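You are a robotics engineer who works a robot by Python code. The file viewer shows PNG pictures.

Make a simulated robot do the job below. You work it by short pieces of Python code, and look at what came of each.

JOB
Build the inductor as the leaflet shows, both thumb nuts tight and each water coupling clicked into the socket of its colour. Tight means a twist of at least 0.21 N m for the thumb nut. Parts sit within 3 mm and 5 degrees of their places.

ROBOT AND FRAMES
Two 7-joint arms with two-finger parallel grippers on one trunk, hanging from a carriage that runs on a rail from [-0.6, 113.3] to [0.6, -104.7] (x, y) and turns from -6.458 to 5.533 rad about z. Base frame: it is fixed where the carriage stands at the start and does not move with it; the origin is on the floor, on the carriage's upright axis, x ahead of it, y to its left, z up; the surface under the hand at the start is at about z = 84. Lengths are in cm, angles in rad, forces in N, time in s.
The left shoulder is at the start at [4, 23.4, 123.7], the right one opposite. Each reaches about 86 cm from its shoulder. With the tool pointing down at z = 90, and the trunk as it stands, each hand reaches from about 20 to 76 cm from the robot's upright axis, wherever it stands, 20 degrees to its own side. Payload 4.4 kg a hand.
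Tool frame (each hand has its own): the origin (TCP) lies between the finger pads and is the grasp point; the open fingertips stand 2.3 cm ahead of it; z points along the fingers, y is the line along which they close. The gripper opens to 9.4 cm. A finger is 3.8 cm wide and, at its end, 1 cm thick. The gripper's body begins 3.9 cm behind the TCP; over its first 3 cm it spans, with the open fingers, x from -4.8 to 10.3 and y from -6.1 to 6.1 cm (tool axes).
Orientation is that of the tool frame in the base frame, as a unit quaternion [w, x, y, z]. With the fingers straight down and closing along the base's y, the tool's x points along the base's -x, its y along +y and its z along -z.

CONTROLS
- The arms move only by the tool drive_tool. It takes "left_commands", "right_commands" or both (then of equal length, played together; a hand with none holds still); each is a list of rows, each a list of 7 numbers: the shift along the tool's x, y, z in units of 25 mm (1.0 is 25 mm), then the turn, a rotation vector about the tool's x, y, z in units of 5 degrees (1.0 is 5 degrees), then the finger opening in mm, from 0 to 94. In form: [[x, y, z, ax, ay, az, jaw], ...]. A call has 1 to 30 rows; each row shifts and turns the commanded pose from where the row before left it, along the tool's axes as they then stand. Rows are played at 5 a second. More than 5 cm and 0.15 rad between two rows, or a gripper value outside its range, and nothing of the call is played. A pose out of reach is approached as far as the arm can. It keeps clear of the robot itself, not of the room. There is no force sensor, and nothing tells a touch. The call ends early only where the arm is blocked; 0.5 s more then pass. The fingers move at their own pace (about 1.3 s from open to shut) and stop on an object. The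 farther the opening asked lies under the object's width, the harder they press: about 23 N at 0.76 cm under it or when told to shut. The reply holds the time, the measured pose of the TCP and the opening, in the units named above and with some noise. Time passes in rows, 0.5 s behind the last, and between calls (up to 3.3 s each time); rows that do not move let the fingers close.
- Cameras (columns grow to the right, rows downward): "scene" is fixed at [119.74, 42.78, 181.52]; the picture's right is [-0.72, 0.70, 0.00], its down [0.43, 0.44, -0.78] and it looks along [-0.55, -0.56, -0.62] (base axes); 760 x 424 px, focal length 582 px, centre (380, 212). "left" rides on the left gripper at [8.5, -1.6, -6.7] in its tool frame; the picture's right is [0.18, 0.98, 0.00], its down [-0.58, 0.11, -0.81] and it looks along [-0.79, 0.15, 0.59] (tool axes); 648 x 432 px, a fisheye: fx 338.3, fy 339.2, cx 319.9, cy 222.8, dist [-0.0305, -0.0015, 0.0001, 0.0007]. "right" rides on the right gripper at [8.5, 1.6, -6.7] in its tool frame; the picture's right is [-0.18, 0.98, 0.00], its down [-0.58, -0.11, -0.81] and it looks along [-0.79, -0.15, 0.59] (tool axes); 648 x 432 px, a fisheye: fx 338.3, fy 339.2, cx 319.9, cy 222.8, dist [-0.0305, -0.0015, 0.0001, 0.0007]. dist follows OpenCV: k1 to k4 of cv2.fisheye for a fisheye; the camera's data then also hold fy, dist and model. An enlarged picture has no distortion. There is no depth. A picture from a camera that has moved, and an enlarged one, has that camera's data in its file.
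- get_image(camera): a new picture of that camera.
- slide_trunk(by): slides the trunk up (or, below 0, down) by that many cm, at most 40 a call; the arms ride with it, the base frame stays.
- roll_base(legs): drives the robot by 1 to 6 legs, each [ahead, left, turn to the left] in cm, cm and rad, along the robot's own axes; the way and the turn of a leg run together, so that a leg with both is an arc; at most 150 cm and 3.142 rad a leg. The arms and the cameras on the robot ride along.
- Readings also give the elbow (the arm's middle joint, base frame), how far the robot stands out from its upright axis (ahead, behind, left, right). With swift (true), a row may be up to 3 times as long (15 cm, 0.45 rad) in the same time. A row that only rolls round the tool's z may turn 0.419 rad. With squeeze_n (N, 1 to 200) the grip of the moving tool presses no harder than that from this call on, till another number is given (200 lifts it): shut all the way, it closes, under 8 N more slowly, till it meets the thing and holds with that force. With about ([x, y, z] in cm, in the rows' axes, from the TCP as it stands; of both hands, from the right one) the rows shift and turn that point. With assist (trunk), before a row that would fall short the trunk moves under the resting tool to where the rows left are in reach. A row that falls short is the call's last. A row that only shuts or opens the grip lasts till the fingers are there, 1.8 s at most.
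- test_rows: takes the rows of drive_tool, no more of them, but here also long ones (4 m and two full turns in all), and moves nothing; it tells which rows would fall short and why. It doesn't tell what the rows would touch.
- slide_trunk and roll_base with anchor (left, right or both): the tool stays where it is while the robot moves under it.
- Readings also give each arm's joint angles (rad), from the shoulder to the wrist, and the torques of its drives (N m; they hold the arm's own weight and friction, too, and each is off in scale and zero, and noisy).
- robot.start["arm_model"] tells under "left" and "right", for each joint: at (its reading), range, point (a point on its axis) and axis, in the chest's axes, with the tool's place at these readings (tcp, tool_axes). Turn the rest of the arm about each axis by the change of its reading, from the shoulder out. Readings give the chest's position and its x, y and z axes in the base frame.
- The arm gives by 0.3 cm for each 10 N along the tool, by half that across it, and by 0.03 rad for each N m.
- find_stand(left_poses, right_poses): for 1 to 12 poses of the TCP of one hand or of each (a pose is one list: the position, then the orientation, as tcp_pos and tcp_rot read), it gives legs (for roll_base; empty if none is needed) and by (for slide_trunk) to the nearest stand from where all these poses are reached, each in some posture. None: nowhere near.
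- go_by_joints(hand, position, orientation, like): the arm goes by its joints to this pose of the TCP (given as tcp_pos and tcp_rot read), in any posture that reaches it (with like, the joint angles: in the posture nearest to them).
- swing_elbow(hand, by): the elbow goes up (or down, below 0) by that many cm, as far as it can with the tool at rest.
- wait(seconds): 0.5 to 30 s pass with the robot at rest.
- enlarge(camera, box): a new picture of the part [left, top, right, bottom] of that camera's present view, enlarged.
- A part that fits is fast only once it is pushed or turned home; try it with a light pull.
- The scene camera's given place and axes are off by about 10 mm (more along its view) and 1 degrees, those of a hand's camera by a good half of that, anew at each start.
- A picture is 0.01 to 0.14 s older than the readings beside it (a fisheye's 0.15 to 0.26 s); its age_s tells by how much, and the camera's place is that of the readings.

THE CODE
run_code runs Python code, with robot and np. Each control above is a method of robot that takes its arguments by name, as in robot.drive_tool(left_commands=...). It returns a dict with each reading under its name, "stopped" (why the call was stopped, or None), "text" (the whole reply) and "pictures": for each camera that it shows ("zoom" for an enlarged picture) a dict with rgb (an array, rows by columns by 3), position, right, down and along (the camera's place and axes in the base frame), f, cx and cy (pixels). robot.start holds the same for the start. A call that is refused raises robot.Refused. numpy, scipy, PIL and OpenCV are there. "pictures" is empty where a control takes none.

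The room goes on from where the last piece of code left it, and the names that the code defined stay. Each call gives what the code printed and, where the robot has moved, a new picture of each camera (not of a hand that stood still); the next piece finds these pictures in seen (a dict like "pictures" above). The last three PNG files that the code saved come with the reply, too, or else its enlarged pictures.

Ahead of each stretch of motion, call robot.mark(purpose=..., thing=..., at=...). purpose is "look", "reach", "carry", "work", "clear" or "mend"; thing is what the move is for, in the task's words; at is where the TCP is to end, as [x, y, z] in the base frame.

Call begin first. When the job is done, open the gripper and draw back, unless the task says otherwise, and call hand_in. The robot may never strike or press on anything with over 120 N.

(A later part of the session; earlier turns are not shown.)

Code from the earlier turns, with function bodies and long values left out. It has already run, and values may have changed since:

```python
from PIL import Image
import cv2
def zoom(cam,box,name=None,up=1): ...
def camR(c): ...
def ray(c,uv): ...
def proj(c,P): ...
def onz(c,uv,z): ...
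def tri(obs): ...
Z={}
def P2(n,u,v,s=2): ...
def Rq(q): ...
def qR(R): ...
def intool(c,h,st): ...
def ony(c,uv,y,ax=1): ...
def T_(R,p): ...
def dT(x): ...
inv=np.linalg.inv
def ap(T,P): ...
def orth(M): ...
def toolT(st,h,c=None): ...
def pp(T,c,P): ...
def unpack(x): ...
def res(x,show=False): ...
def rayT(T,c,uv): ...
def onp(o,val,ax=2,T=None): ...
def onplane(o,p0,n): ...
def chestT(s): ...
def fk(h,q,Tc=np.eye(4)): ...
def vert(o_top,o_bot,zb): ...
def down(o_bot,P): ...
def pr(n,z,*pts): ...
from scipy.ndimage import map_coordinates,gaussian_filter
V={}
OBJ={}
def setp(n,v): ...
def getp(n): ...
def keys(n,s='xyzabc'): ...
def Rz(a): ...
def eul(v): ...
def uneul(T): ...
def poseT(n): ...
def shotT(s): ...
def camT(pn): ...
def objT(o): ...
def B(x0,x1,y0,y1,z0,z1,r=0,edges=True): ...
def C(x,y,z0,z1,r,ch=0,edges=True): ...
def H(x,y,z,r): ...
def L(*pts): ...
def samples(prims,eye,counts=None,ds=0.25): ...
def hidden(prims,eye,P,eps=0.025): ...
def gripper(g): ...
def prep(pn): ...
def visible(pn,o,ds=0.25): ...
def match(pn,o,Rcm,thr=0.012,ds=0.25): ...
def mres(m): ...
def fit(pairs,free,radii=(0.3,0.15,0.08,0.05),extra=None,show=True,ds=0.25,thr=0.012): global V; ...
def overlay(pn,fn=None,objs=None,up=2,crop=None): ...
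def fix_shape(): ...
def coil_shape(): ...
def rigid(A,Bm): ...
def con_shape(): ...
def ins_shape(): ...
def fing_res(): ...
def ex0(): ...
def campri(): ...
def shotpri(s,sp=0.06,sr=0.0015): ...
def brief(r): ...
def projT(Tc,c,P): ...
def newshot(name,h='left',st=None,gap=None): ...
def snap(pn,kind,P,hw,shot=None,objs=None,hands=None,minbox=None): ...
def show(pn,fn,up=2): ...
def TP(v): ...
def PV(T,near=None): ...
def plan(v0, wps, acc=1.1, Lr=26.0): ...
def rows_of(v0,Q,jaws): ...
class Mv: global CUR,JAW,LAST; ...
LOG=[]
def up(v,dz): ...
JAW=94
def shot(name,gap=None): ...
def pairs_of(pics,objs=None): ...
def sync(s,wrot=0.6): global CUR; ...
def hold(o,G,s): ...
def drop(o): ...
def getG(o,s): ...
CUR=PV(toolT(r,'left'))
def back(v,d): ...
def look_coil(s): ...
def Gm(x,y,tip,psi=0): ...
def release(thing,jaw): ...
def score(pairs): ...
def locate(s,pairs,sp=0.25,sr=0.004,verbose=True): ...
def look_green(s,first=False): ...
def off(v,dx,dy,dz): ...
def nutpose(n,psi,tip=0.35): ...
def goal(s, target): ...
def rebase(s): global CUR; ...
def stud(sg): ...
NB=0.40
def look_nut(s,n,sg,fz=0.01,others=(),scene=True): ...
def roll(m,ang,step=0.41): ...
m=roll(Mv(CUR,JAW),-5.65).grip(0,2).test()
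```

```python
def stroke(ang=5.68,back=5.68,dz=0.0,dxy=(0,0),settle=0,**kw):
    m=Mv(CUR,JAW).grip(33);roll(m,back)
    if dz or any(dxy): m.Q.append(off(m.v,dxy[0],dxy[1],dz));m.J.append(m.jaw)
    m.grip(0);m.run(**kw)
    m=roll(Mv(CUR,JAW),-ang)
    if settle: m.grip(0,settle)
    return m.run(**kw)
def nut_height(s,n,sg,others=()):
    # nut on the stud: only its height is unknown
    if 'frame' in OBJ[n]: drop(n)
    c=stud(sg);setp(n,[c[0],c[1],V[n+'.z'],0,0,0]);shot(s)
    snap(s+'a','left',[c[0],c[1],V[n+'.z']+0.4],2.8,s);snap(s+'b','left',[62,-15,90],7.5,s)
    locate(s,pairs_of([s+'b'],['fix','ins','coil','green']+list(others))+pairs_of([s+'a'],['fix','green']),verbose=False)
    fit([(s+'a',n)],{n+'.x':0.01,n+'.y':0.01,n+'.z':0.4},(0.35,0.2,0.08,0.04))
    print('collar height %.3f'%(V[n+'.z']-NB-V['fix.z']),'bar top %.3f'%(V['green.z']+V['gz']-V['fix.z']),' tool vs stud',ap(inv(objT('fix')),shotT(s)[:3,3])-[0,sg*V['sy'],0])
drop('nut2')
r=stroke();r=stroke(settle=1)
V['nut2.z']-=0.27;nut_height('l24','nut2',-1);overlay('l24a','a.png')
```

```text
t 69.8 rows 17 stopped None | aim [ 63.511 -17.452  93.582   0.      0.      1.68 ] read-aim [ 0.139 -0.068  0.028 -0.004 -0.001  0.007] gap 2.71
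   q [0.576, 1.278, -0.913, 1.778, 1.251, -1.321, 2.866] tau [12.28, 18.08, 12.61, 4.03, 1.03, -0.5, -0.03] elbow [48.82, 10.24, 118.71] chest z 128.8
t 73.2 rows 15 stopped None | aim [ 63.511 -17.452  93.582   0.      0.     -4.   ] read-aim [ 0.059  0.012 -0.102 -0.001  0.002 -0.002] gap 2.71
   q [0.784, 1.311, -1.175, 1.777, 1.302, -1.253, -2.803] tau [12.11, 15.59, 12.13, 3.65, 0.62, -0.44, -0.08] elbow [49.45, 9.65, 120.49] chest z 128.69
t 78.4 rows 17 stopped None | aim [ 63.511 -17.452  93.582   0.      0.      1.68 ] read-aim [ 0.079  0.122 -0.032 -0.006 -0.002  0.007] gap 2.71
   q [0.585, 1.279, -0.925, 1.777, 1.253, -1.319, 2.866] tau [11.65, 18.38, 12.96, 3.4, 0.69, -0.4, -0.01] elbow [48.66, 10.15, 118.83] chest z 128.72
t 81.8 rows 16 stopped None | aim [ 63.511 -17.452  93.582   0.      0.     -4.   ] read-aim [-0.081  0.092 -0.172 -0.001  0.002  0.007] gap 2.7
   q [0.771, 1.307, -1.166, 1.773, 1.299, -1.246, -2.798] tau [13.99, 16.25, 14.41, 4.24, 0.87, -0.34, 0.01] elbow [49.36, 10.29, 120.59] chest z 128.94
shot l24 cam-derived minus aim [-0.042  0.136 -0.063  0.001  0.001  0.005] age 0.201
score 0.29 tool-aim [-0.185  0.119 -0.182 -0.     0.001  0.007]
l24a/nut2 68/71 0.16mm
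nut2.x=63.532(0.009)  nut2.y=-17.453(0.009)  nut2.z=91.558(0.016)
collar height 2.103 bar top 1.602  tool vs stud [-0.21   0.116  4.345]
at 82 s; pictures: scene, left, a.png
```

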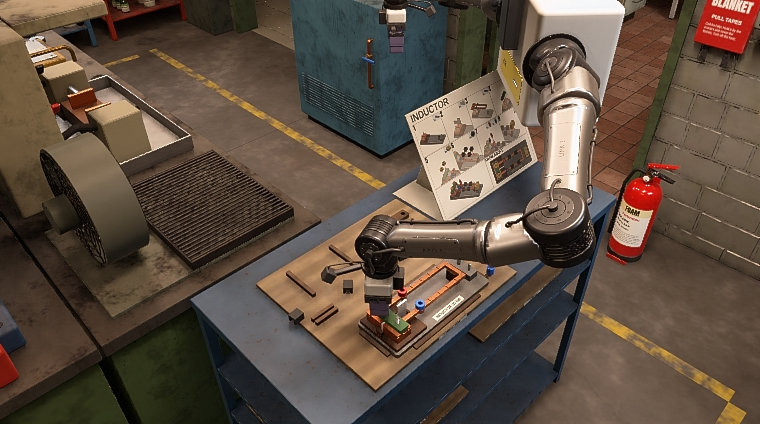

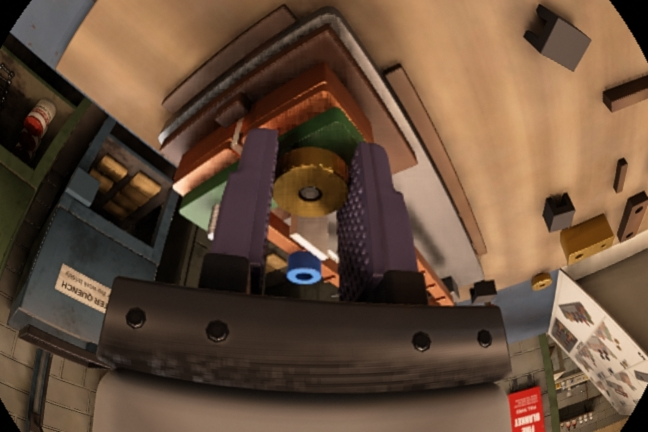

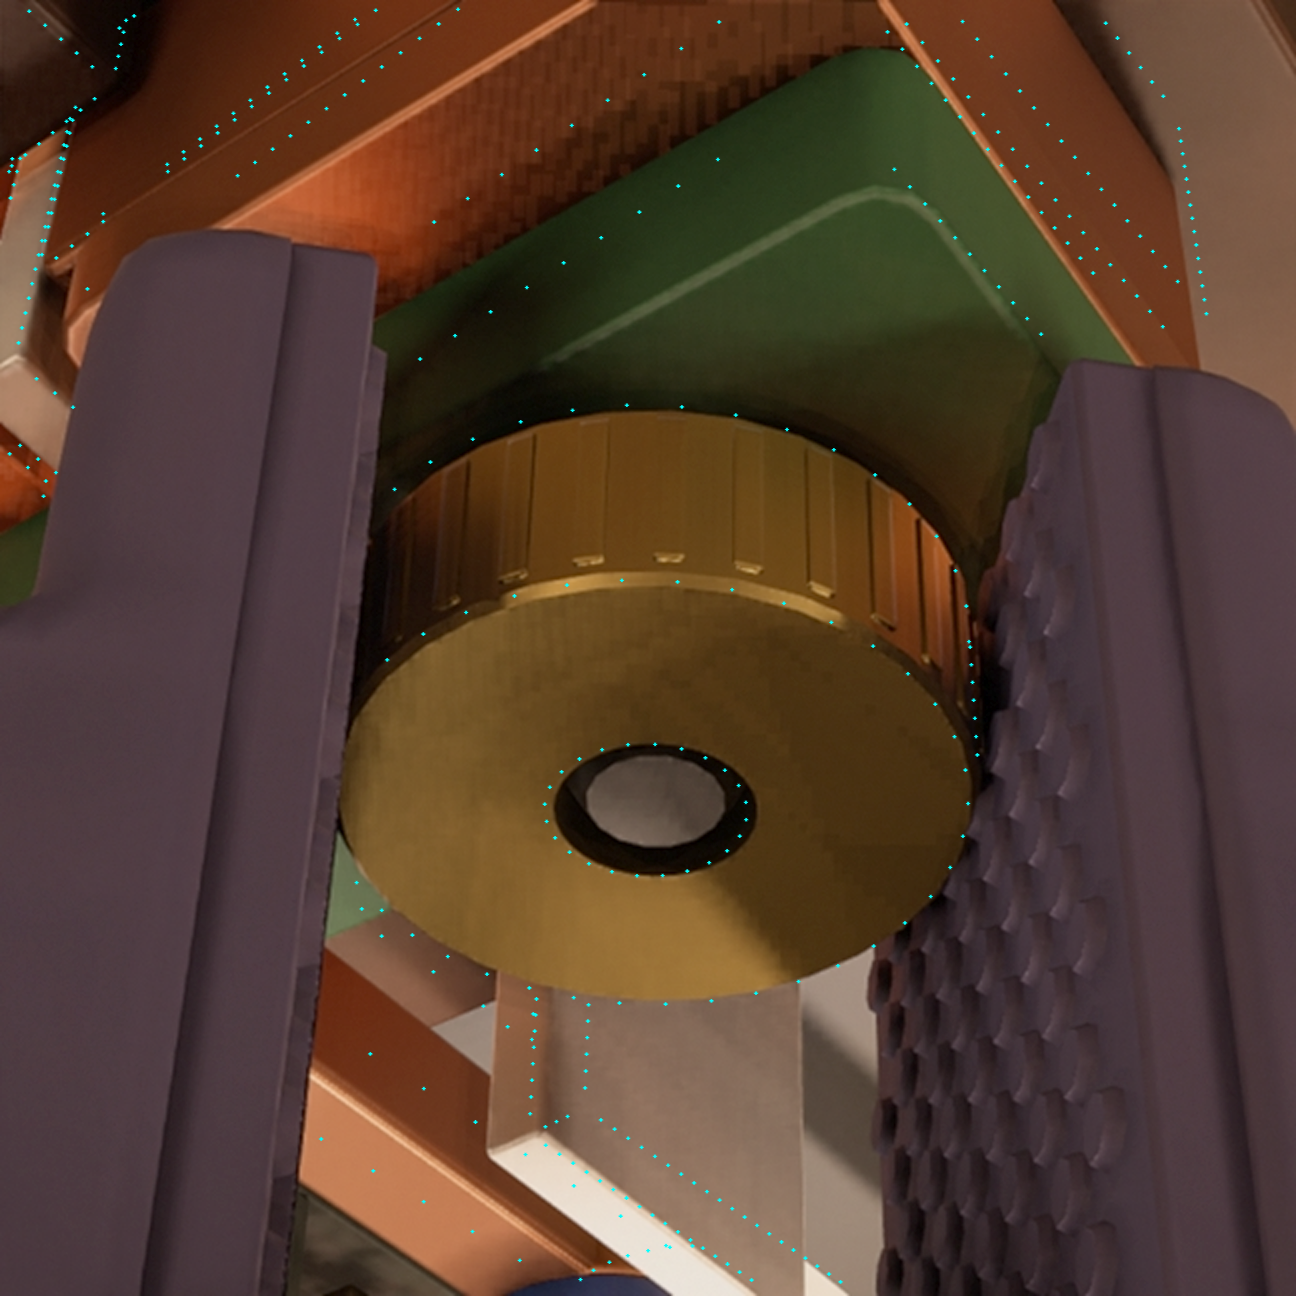

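```python
s='l24';prs=pairs_of([s+'b'],['fix','ins','coil','green'])+pairs_of([s+'a'],['fix','green'])
best=[]
for c_ in (-0.03,-0.05,-0.07,-0.09,-0.11):
    setp('T'+s,[0,0,0.15,0,0,c_]);f=shotpri(s,0.15,0.003);f['T%s.c'%s]=(c_,0.05);fit(prs,f,(0.25,0.12,0.06),show=False,ds=0.4);best.append((score(prs),getp('T'+s)))
print(best);setp('T'+s,max(best,key=lambda b:b[0])[1])
V['nut2.z']=V['fix.z']+NB+1.85;fit([(s+'a','nut2')],{'nut2.x':0.01,'nut2.y':0.01,'nut2.z':0.4},(0.2,0.08,0.04))
print('collar height %.3f'%(V['nut2.z']-NB-V['fix.z']),ap(inv(objT('fix')),shotT(s)[:3,3])-[0,-V['sy'],0]);overlay('l24b','a.png')
```

```text
[(np.float64(0.316688567674113), array([-0.047, -0.003,  0.228, -0.   ,  0.001, -0.047])), (np.float64(0.4803664921465969), array([-0.079, -0.005,  0.272, -0.001, -0.   , -0.072])), (np.float64(0.7029831387808041), array([-0.069, -0.009,  0.259, -0.001, -0.   , -0.085])), (np.float64(0.6894329896907216), array([-0.069, -0.007,  0.257, -0.001, -0.   , -0.085])), (np.float64(0.6834625322997416), array([-0.069, -0.007,  0.257, -0.001, -0.   , -0.085]))]
l24a/nut2 63/64 0.05mm
nut2.x=63.535(0.009)  nut2.y=-17.449(0.008)  nut2.z=91.350(0.014)
collar height 1.894 [-0.064  0.054  4.268]
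at 82 s; pictures: a.png
```

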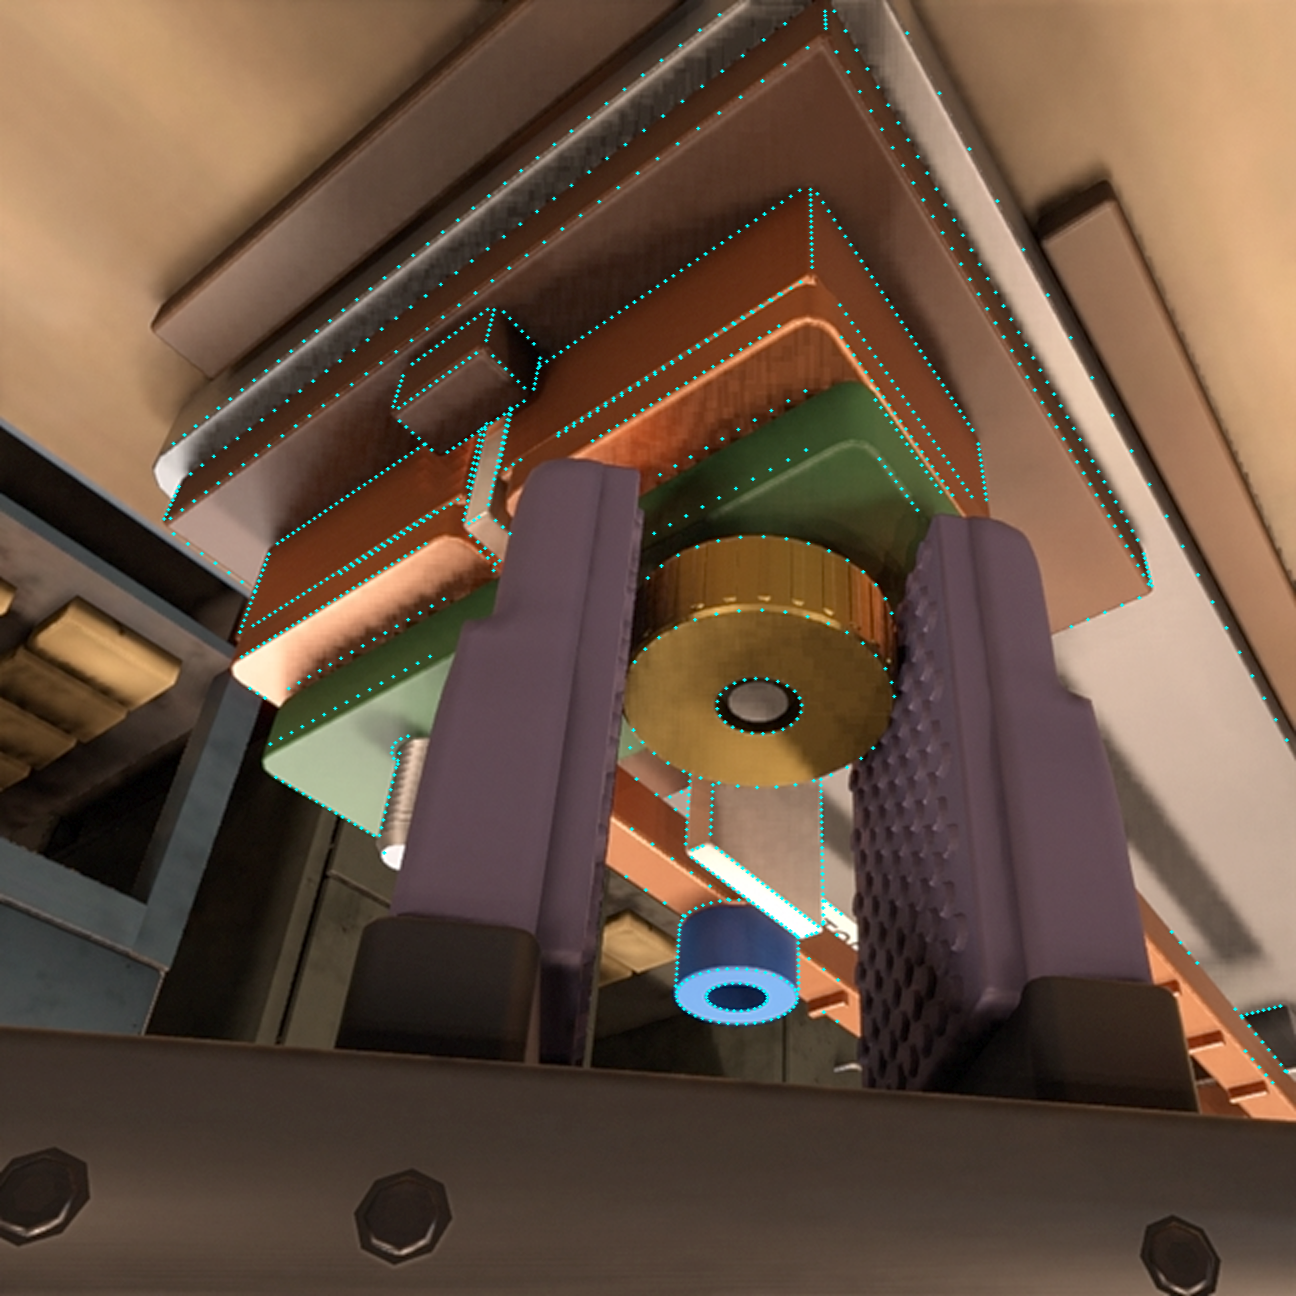

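```python
r=stroke(dz=-0.12,dxy=(-0.03,0))
r=stroke(settle=2,squeeze_n=15)
V['nut2.z']-=0.22;nut_height('l25','nut2',-1);overlay('l25a','a.png')
```

```text
t 86.6 rows 18 stopped None | aim [ 63.481 -17.452  93.462   0.      0.      1.68 ] read-aim [ 0.009 -0.038  0.028 -0.002 -0.004  0.001] gap 2.64
   q [0.588, 1.274, -0.929, 1.773, 1.255, -1.325, 2.862] tau [12.15, 16.97, 12.92, 4.53, 0.96, -0.29, 0.07] elbow [48.87, 10.07, 118.72] chest z 128.64
t 90.2 rows 15 stopped None | aim [ 63.481 -17.452  93.462   0.      0.     -4.   ] read-aim [-0.041  0.102 -0.112 -0.002  0.005  0.001] gap 2.64
   q [0.785, 1.311, -1.182, 1.777, 1.299, -1.243, -2.798] tau [12.58, 16.68, 13.93, 5.48, 1.28, -0.77, -0.12] elbow [49.57, 9.83, 120.65] chest z 128.55
t 95.0 rows 17 stopped None | aim [ 63.481 -17.452  93.462   0.      0.      1.68 ] read-aim [ 0.189 -0.008  0.128 -0.002 -0.004  0.001] gap 2.69
   q [0.588, 1.279, -0.925, 1.778, 1.255, -1.325, 2.862] tau [11.95, 18.58, 12.62, 4.22, 0.62, -0.29, 0.12] elbow [48.58, 10.44, 118.5] chest z 128.5
t 98.6 rows 17 stopped None | aim [ 63.481 -17.452  93.462   0.      0.     -4.   ] read-aim [ 0.049 -0.008  0.048 -0.006  0.004 -0.002] gap 2.72
   q [0.768, 1.307, -1.157, 1.78, 1.29, -1.255, -2.796] tau [12.98, 13.72, 13.63, 3.29, 0.81, 0.16, -0.19] elbow [49.38, 10.2, 120.77] chest z 128.78
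shot l25 cam-derived minus aim [-0.053  0.009  0.121 -0.007  0.005 -0.001] age 0.204
score 0.69 tool-aim [-0.016  0.057 -0.093 -0.004  0.002  0.002]
l25a/nut2 61/61 0.03mm
nut2.x=63.539(0.009)  nut2.y=-17.445(0.009)  nut2.z=91.178(0.014)
collar height 1.723 bar top 1.602  tool vs stud [-0.071  0.054  4.313]
at 99 s; pictures: scene, a.png
```

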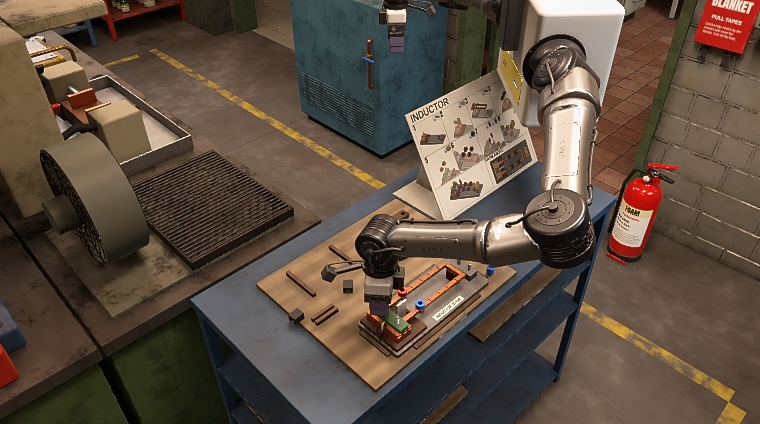

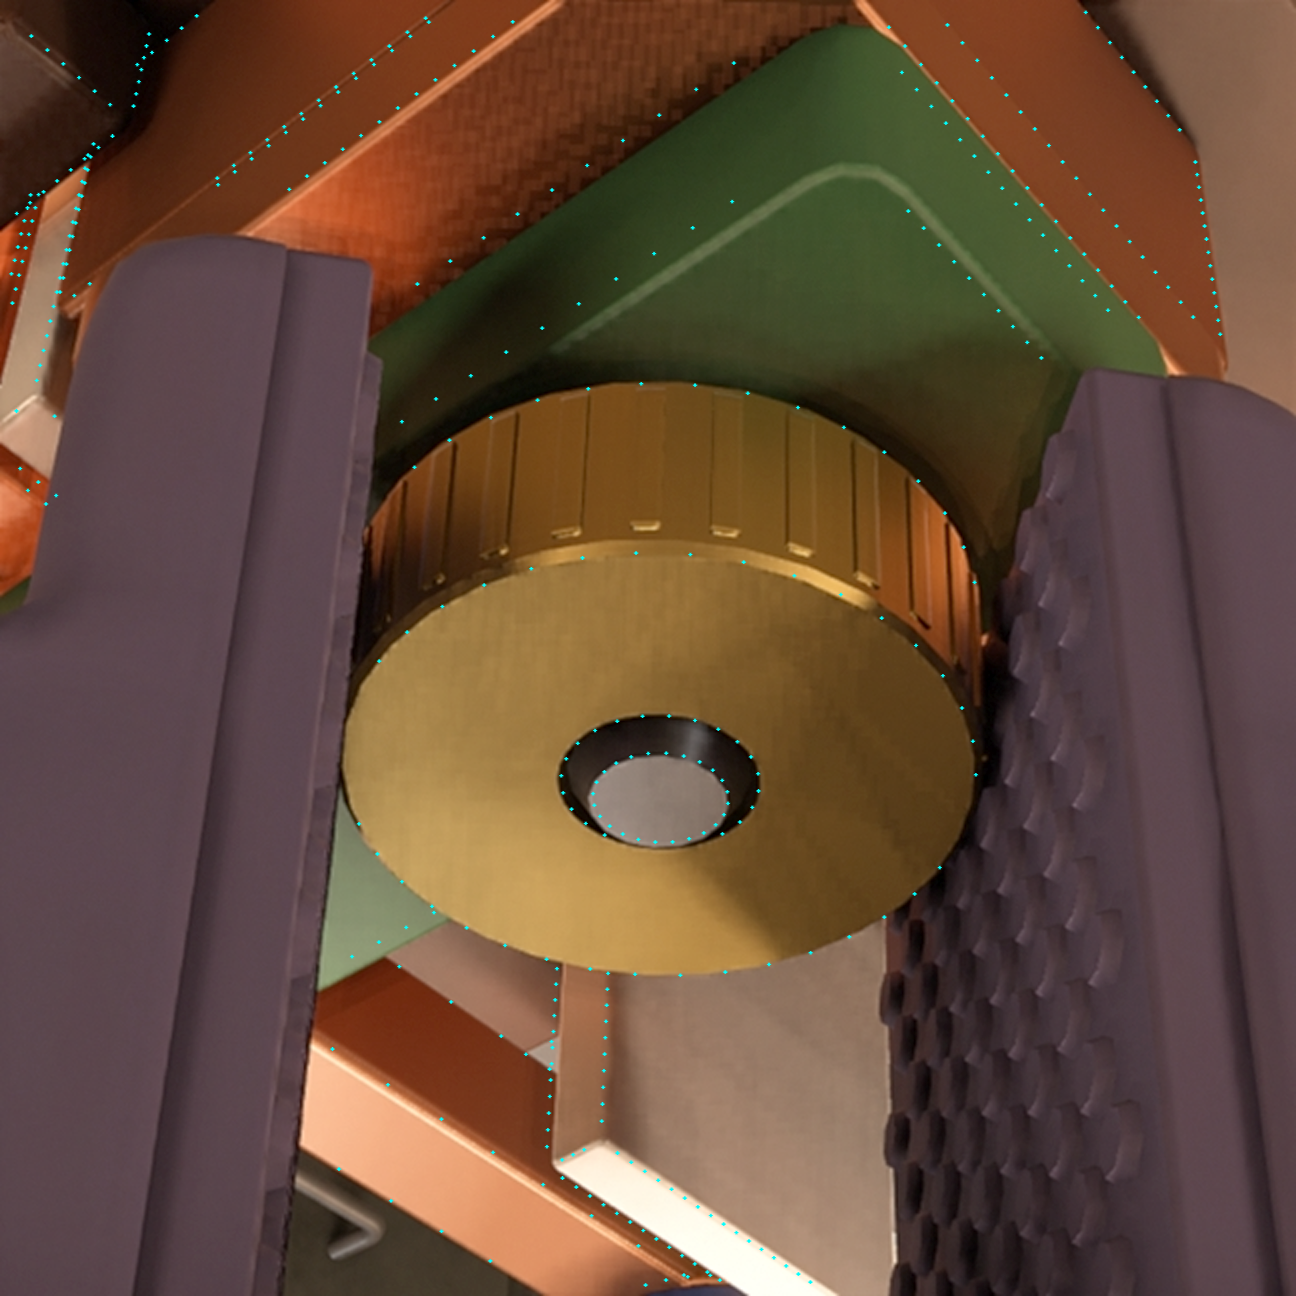

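```python
t7=[r_['left_joint torques'][6] for c_,r_ in LOG[:23]];print('free wrist torque mean %.3f sd %.3f'%(np.mean(t7),np.std(t7)))
m=Mv(CUR,JAW).grip(33);roll(m,3.6);m.Q.append(off(m.v,0.05,0.0,-0.05));m.J.append(33);m.grip(0);m.run(squeeze_n=200)
for i in range(3):
    r=roll(Mv(CUR,JAW),-0.8).run()
    if r['left_joint torques'][6]<-0.42: break
r=Mv(CUR,JAW).grip(0,1).run()
nut_height('l26','nut2',-1);overlay('l26a','a.png')
```

```text
free wrist torque mean -0.032 sd 0.072
t 102.4 rows 13 stopped None | aim [ 63.531 -17.452  93.412   0.      0.     -0.4  ] read-aim [-0.111 -0.078  0.028  0.005  0.003  0.006] gap 2.69
   q [0.648, 1.286, -1.007, 1.773, 1.269, -1.299, 0.792] tau [12.97, 16.66, 13.51, 2.54, 0.12, -0.1, 0.08] elbow [49.24, 10.04, 119.35] chest z 128.83
t 103.5 rows 3 stopped None | aim [ 63.531 -17.452  93.412   0.      0.     -1.2  ] read-aim [-0.001 -0.018  0.058  0.005  0.003  0.009] gap 2.68
   q [0.665, 1.292, -1.03, 1.775, 1.272, -1.29, -0.003] tau [13.96, 15.63, 13.55, 3.82, 0.39, 0.13, -0.41] elbow [49.21, 10.27, 119.6] chest z 128.83
t 104.5 rows 3 stopped None | aim [ 63.531 -17.452  93.412   0.      0.     -2.   ] read-aim [-0.011 -0.098  0.128  0.006 -0.002  0.002] gap 2.7
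   q [0.721, 1.304, -1.1, 1.78, 1.286, -1.264, -0.803] tau [11.79, 18.21, 12.39, 3.81, 0.42, -0.56, -0.18] elbow [49.1, 10.26, 120.08] chest z 128.73
t 105.4 rows 3 stopped None | aim [ 63.531 -17.452  93.412   0.      0.     -2.8  ] read-aim [-0.131  0.012  0.228  0.001 -0.004  0.008] gap 2.7
   q [0.737, 1.306, -1.117, 1.778, 1.295, -1.264, -1.595] tau [12.06, 18.24, 12.36, 1.17, -0.16, -0.42, -0.33] elbow [49.31, 10.24, 120.4] chest z 128.73
t 105.6 rows 1 stopped None | aim [ 63.531 -17.452  93.412   0.      0.     -2.8  ] read-aim [-0.121  0.012  0.228  0.001 -0.004  0.006] gap 2.69
   q [0.737, 1.306, -1.117, 1.778, 1.295, -1.264, -1.597] tau [12.13, 18.43, 12.61, 0.73, -0.21, -0.91, -0.3] elbow [49.33, 9.79, 120.16] chest z 128.73
shot l26 cam-derived minus aim [-0.172 -0.092  0.26   0.002 -0.002  0.01 ] age 0.193
score 0.70 tool-aim [-0.134 -0.068  0.004  0.    -0.006  0.009]
l26a/nut2 57/58 0.05mm
nut2.x=63.540(0.009)  nut2.y=-17.453(0.008)  nut2.z=91.158(0.015)
collar height 1.703 bar top 1.602  tool vs stud [-0.14  -0.071  4.361]
at 106 s; pictures: scene, left, a.png
```

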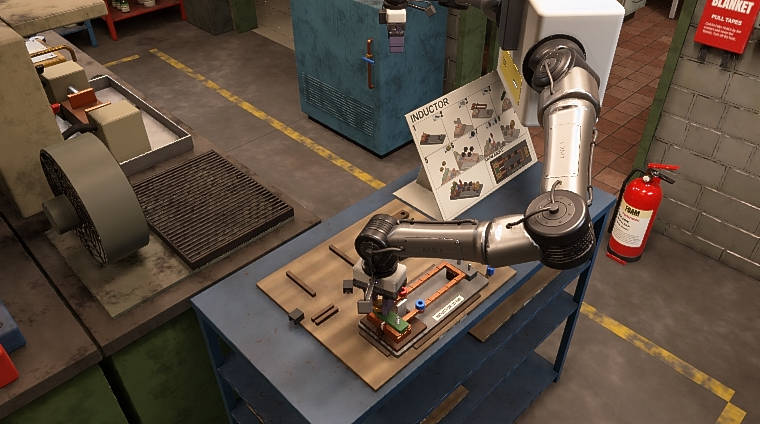

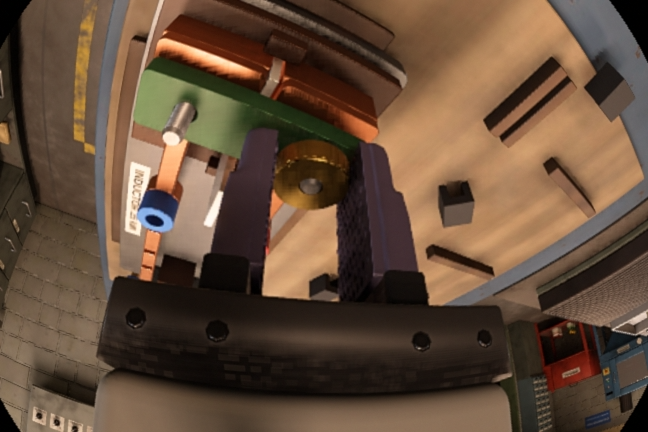

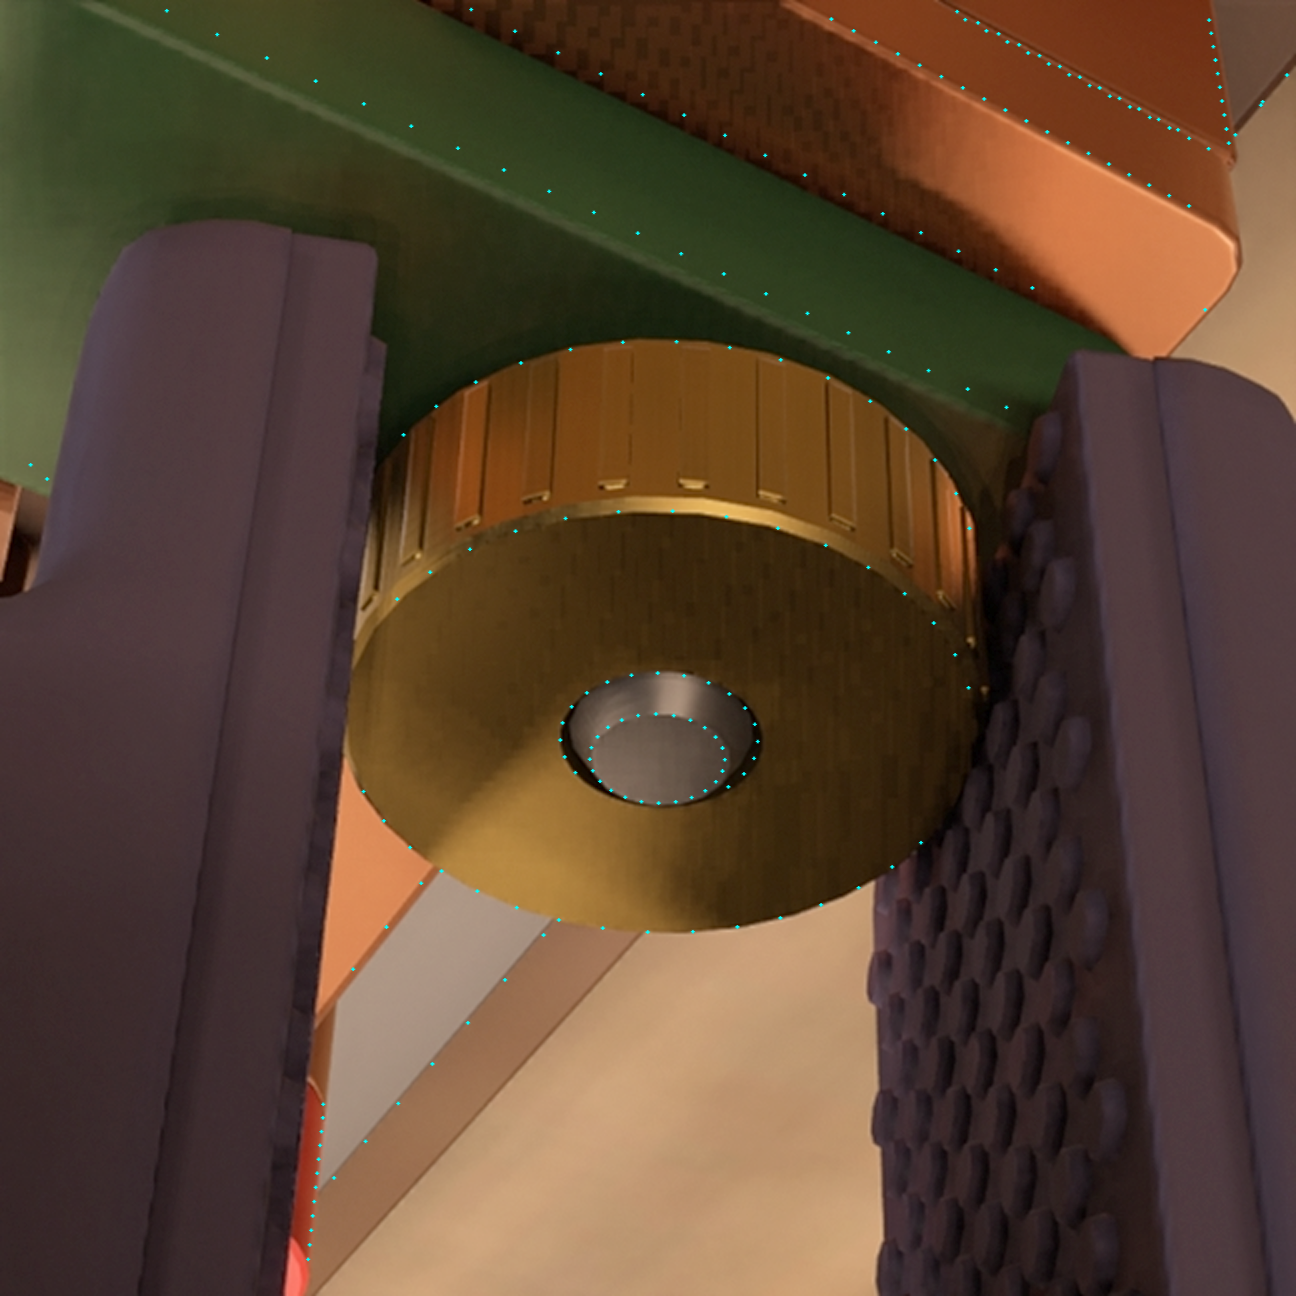

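```python
def ribs(pn,n):
    # brightness round the knurl against the world angle
    Tc=camT(pn);c=getp(n)[:3];a0=np.arctan2(Tc[1,3]-c[1],Tc[0,3]-c[0]);A=a0+np.linspace(-0.85,0.85,340);im=Z[pn]['rgb'].astype(float).mean(2);rows=[]
    for z in np.linspace(0.15,0.9,60):
        uv=pp(Tc,Z[pn],c+np.c_[V['nr']*np.cos(A),V['nr']*np.sin(A),np.full(len(A),z)]);rows.append(map_coordinates(im,[uv[:,1],uv[:,0]],order=1))
    return A,np.array(rows)
def ribphase(pn,n):
    A,I=ribs(pn,n);p=np.abs(I-gaussian_filter(I,(0,8)))[-14:].mean(0);p-=p.mean()
    out=[(N,abs((p*np.exp(1j*N*A)).sum()),np.angle((p*np.exp(1j*N*A)).sum())/N) for N in (22,24,25,26,28)];return max(out,key=lambda o:o[1])
print(ribphase('l25a','nut2'),ribphase('l26a','nut2'))
r=roll(Mv(CUR,JAW),-0.39).run();r=Mv(CUR,JAW).grip(0,1).run()
nut_height('l27','nut2',-1);print(ribphase('l27a','nut2'))
ims=[ribs(p_,'nut2') for p_ in ('l26a','l27a')];print(ims[0][0][0],ims[1][0][0])
cv=np.zeros((130,480))
for k,(A,I) in enumerate(ims):
    o=int(round((A[0]-min(ims[0][0][0],ims[1][0][0]))/(A[1]-A[0])));cv[k*65:k*65+60,o:o+340]=I[::-1]/I.mean()*110
Image.fromarray(cv2.resize(np.clip(cv,0,255).astype(np.uint8),None,fx=3,fy=3)).save('a.png')
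```

```text
(28, np.float64(526.985029639848), np.float64(0.022446891736175485)) (28, np.float64(534.5184960155773), np.float64(-0.0429515462479751))
t 106.4 rows 2 stopped None | aim [ 63.531 -17.452  93.412   0.      0.     -3.19 ] read-aim [-0.101  0.062  0.178 -0.002  0.004  0.002] gap 2.68
   q [0.744, 1.306, -1.127, 1.78, 1.288, -1.264, -1.988] tau [12.81, 17.31, 13.53, 2.25, 0.0, -0.33, -0.07] elbow [49.26, 10.16, 120.33] chest z 128.73
t 106.6 rows 1 stopped None | aim [ 63.531 -17.452  93.412   0.      0.     -3.19 ] read-aim [-0.211  0.012  0.058 -0.002  0.004  0.002] gap 2.65
   q [0.744, 1.306, -1.127, 1.78, 1.288, -1.264, -1.988] tau [13.22, 16.62, 13.24, 2.0, 0.0, -0.51, -0.11] elbow [49.26, 10.16, 120.33] chest z 128.73
shot l27 cam-derived minus aim [-0.143 -0.006  0.195 -0.002  0.003  0.002] age 0.196
score 0.71 tool-aim [-0.126 -0.017 -0.057 -0.003  0.     0.   ]
l27a/nut2 55/55 0.05mm
nut2.x=63.538(0.010)  nut2.y=-17.452(0.008)  nut2.z=91.153(0.015)
collar height 1.697 bar top 1.602  tool vs stud [-0.132 -0.02   4.3  ]
(28, np.float64(515.6706826776126), np.float64(-0.0418659987530674))
-0.35505375204566136 -0.7572830653910149
at 107 s; pictures: scene, left, a.png
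```

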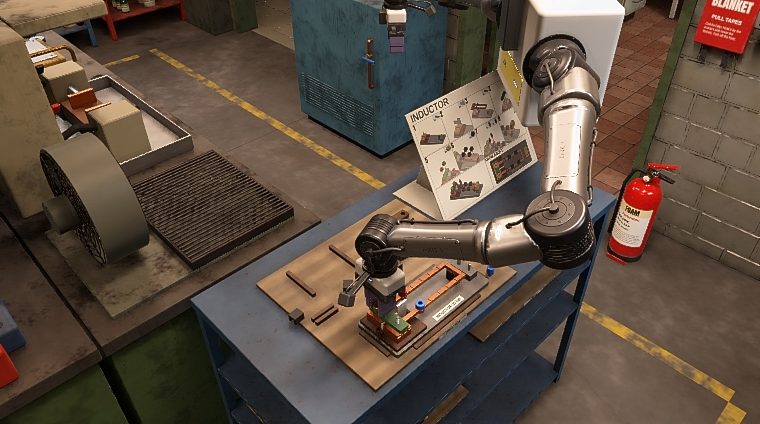

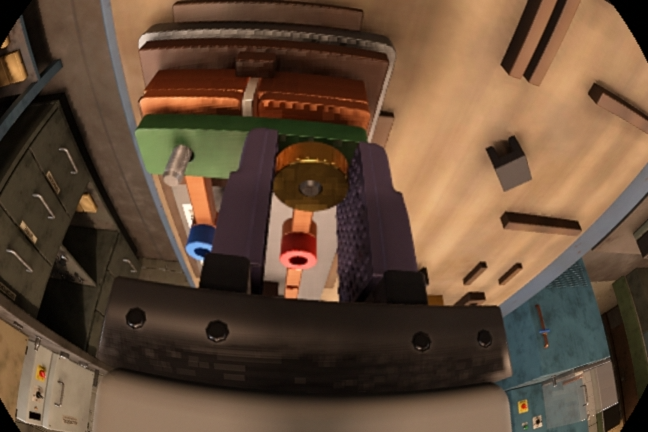

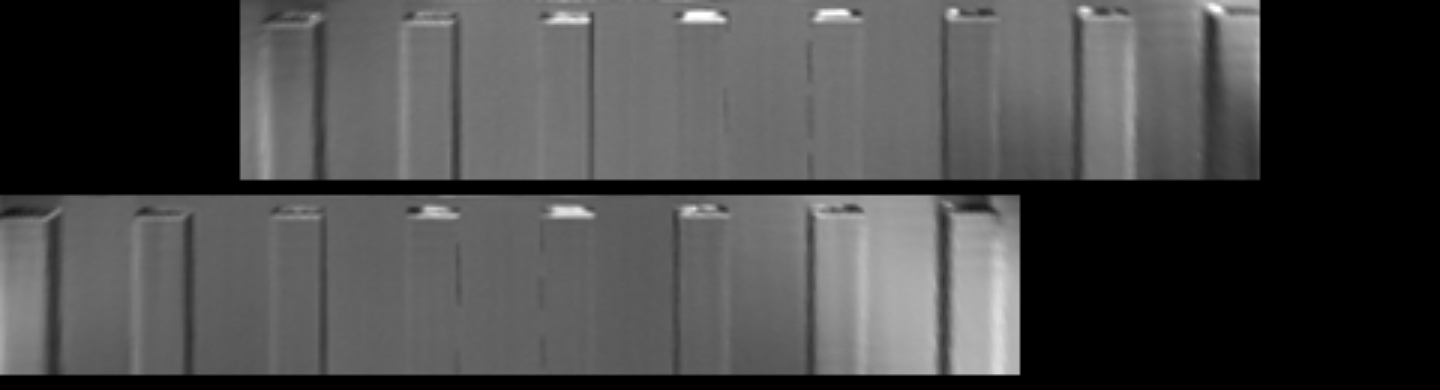

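```python
fit([('l27b','green'),('l26b','green'),('l25b','green')],{'green.x':0.1,'green.y':0.1,'green.c':0.03},(0.15,0.08,0.04))
release('thumb nut',33)
CUR[:2]+=[-0.01,0.0]
g=nutpose('nut1',-0.8);a=up(CUR,4.0)
m=Mv(CUR,JAW).go([(a,2.5,2.0),(up(g,7.0),4.3,3.2),(up(g,1.4),1.4)],jaw=38,jseg=1).grip(38,2).test()
robot.mark(purpose='reach',thing='thumb nut',at=list(g[:3]));r=m.run()
shot('l28');snap('l28a','left',[V['nut1.x'],V['nut1.y'],86.2],2.6,'l28');snap('l28b','left',[34,-28,86],7.5,'l28')
locate('l28',pairs_of(['l28b'],['holder','t1','t2','brass','c1','c4','nut1']))
overlay('l28a','a.png');overlay('l28b','b.png')
```

```text
l27b/green 93/96 0.05mm | l26b/green 101/103 0.08mm | l25b/green 59/59 0.09mm
green.x=63.459(0.005)  green.y=-14.877(0.012)  green.c=0.006(0.002)
t 107.6 rows 1 stopped None | aim [ 63.531 -17.452  93.412   0.      0.     -3.19 ] read-aim [-0.221  0.002  0.048 -0.     0.004 -0.002] gap 3.34
   q [0.744, 1.306, -1.127, 1.78, 1.288, -1.262, -1.988] tau [12.94, 16.85, 13.63, 2.04, 0.01, -0.18, -0.08] elbow [49.26, 10.16, 120.33] chest z 128.73
28 rows: left hand would fall short: row 21 (row 21: joint 4 at its end (1 is at the shoulder); short by 1.7 cm and 0.105 rad; another posture of the arm reaches the last pose; with assist the robot looks for a place from which the rows are in reach)
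t 112.2 rows 28 stopped None | aim [ 29.432 -27.697  89.205   0.      0.     -0.8  ] read-aim [ 3.218  0.847  5.715  0.003  0.004 -0.219] gap 3.84
   q [0.529, 0.925, -1.161, 2.512, 0.848, -1.74, 1.103] tau [9.73, 10.51, 8.33, 5.98, 0.2, -0.08, -0.1] elbow [47.42, 1.95, 108.16] chest z 128.6
shot l28 cam-derived minus aim [ 3.286  0.838  5.819 -0.     0.007 -0.22 ] age 0.197
l28b/holder 58/58 0.15mm | l28b/t1 65/66 0.09mm | l28b/t2 25/25 0.08mm | l28b/brass 125/125 0.09mm | l28b/c1 23/23 0.15mm | l28b/nut1 69/69 0.07mm
Tl28.x=-0.967(0.015)  Tl28.y=2.952(0.021)  Tl28.z=-5.523(0.030)  Tl28.a=-0.003(0.002)  Tl28.b=-0.008(0.001)  Tl28.c=-0.004(0.001)
score 0.96 tool-aim [ 3.042  0.69   5.516  0.003 -0.002 -0.216]
at 112 s; pictures: scene, left, a.png, b.png
```

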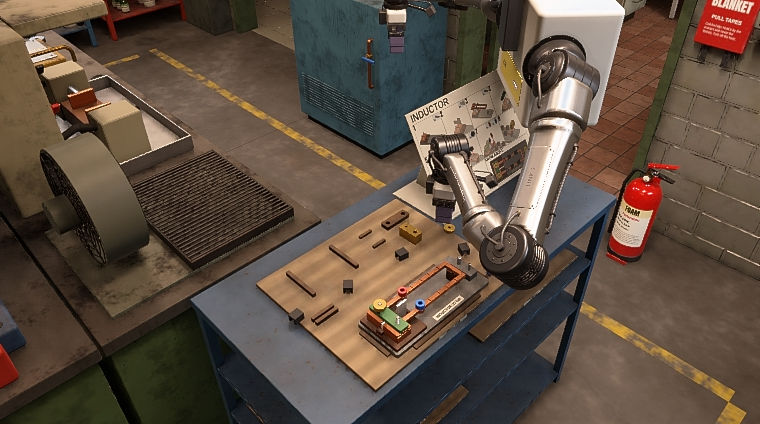

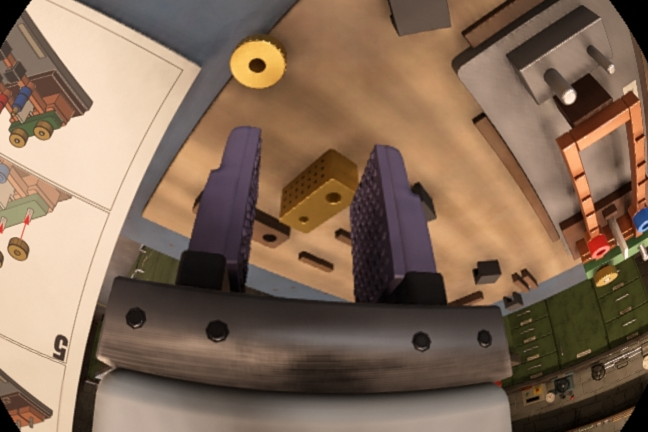

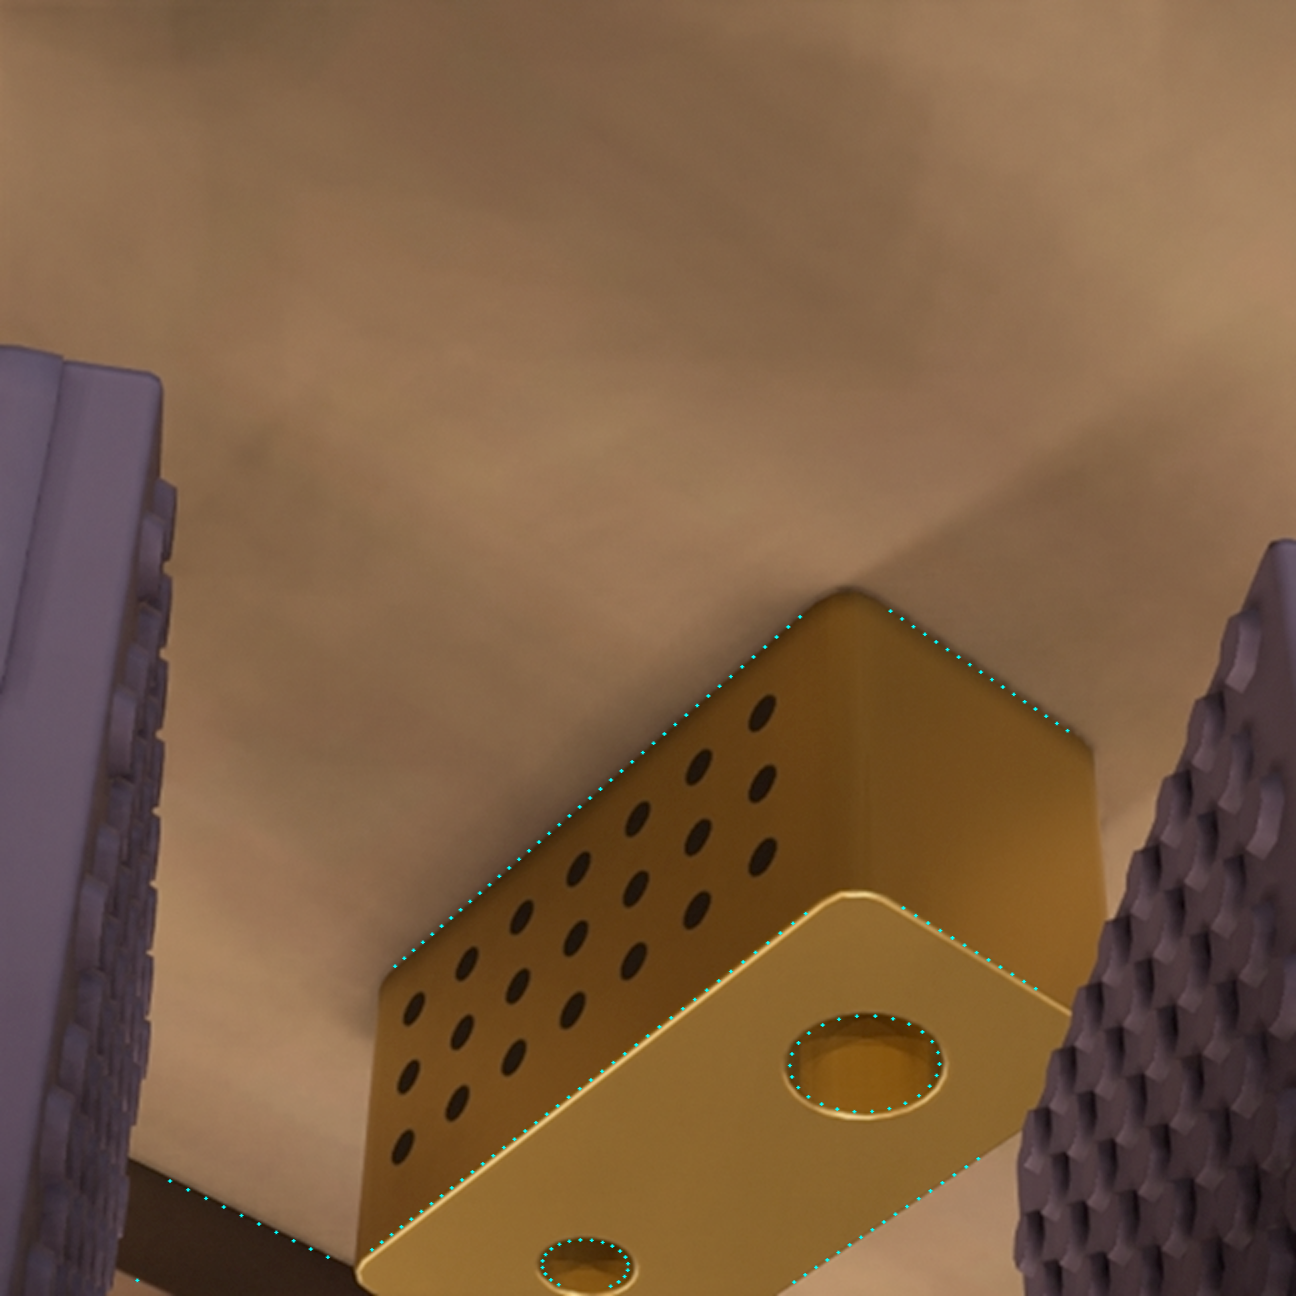

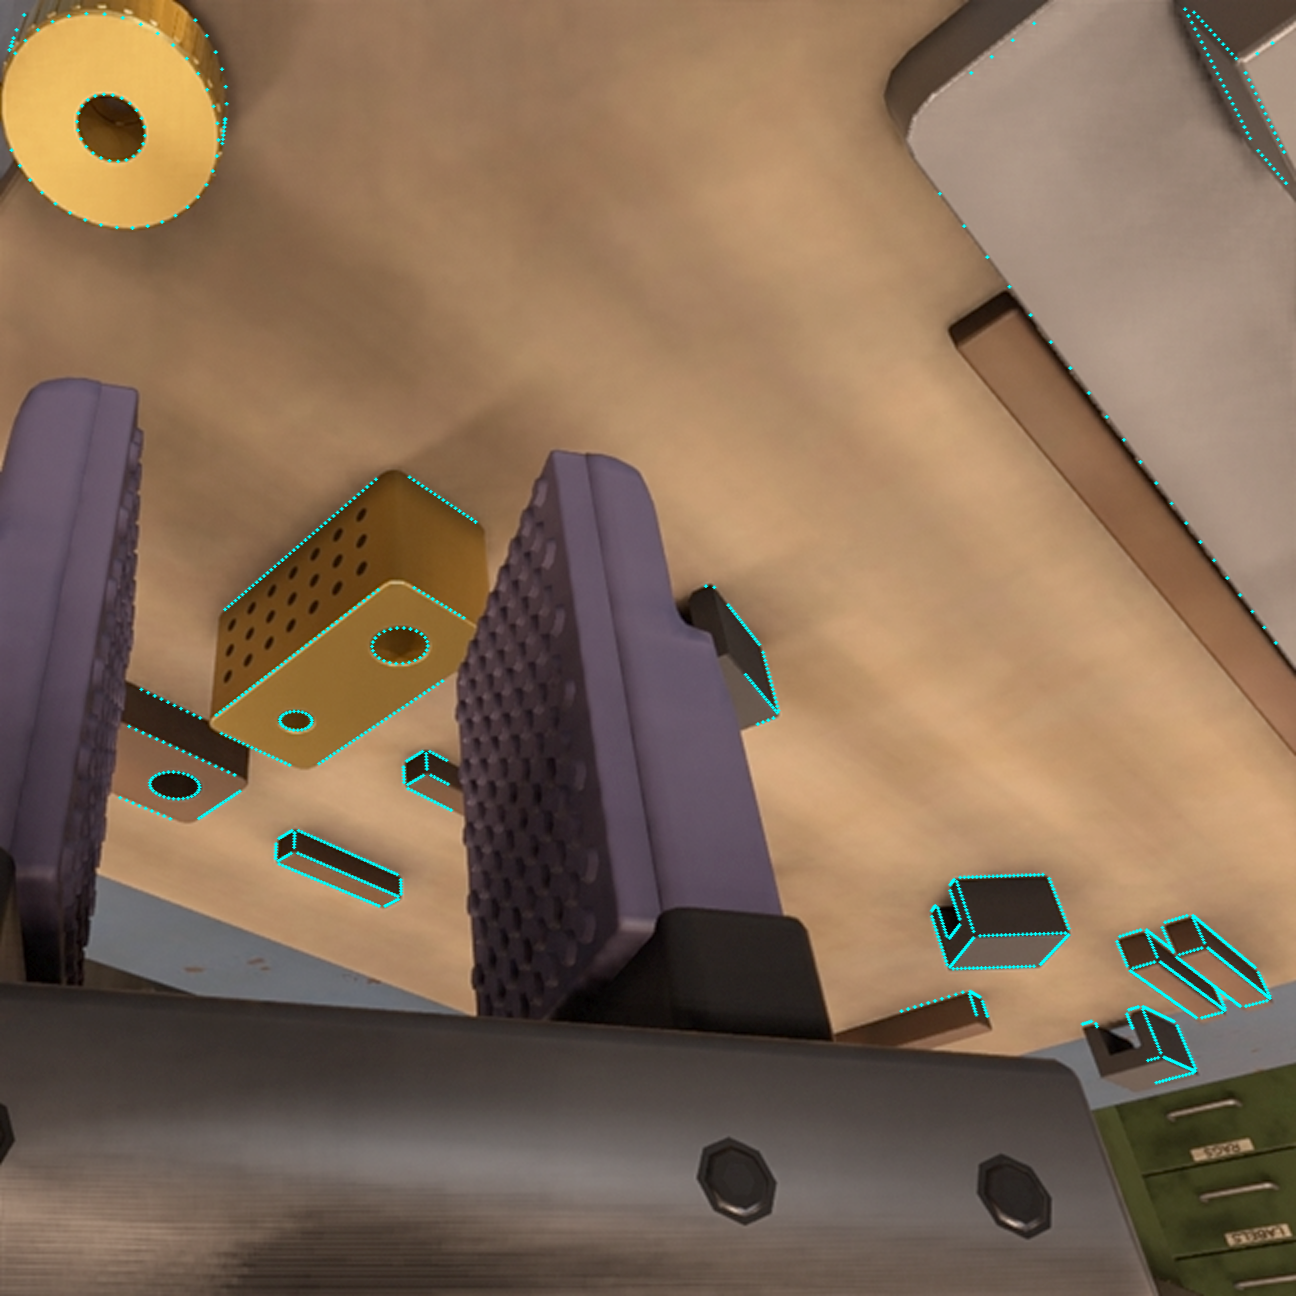

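```python
def _test(s):
    R=s.rows();assert len(R)<=30,len(R);t=robot.test_rows(left_commands=R)['text'];print(len(R),'rows:',t);assert t.startswith('every row'),t;return s
Mv.test=_test
CUR=PV(shotT('l28'),-1.0);CUR[3:5]=[0.002,0.0]
m=Mv(CUR,JAW).go([(up(g,3.4),2.5,1.3),(up(g,1.3),1.0)]).grip(38,2).test()
r=m.run()
shot('l29');snap('l29a','left',[V['nut1.x'],V['nut1.y'],86.2],2.6,'l29');snap('l29b','left',[34,-28,86],7.5,'l29')
locate('l29',pairs_of(['l29b'],['holder','t1','t2','brass','c1','c4','nut1']))
overlay('l29b','b.png')
```

```text
9 rows: every row is in reach
t 114.0 rows 9 stopped None | aim [ 29.432 -27.697  89.105   0.      0.     -0.8  ] read-aim [ 0.068  0.187  0.325  0.001  0.007 -0.004] gap 3.84
   q [0.396, 0.831, -1.216, 2.421, 0.654, -1.707, 1.3] tau [8.76, 9.27, 7.39, 7.93, 0.08, -0.13, -0.08] elbow [44.69, 1.6, 103.79] chest z 128.6
shot l29 cam-derived minus aim [ 0.027  0.147  0.344  0.002  0.008 -0.003] age 0.187
l29b/holder 6/6 0.10mm | l29b/brass 31/31 0.07mm | l29b/c4 59/60 0.09mm | l29b/nut1 82/84 0.07mm
Tl29.x=0.122(0.015)  Tl29.y=0.105(0.013)  Tl29.z=-0.144(0.018)  Tl29.a=-0.002(0.003)  Tl29.b=-0.004(0.002)  Tl29.c=0.002(0.002)
score 0.91 tool-aim [-0.009  0.16   0.145  0.004  0.004 -0.005]
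at 114 s; pictures: scene, left, b.png
```

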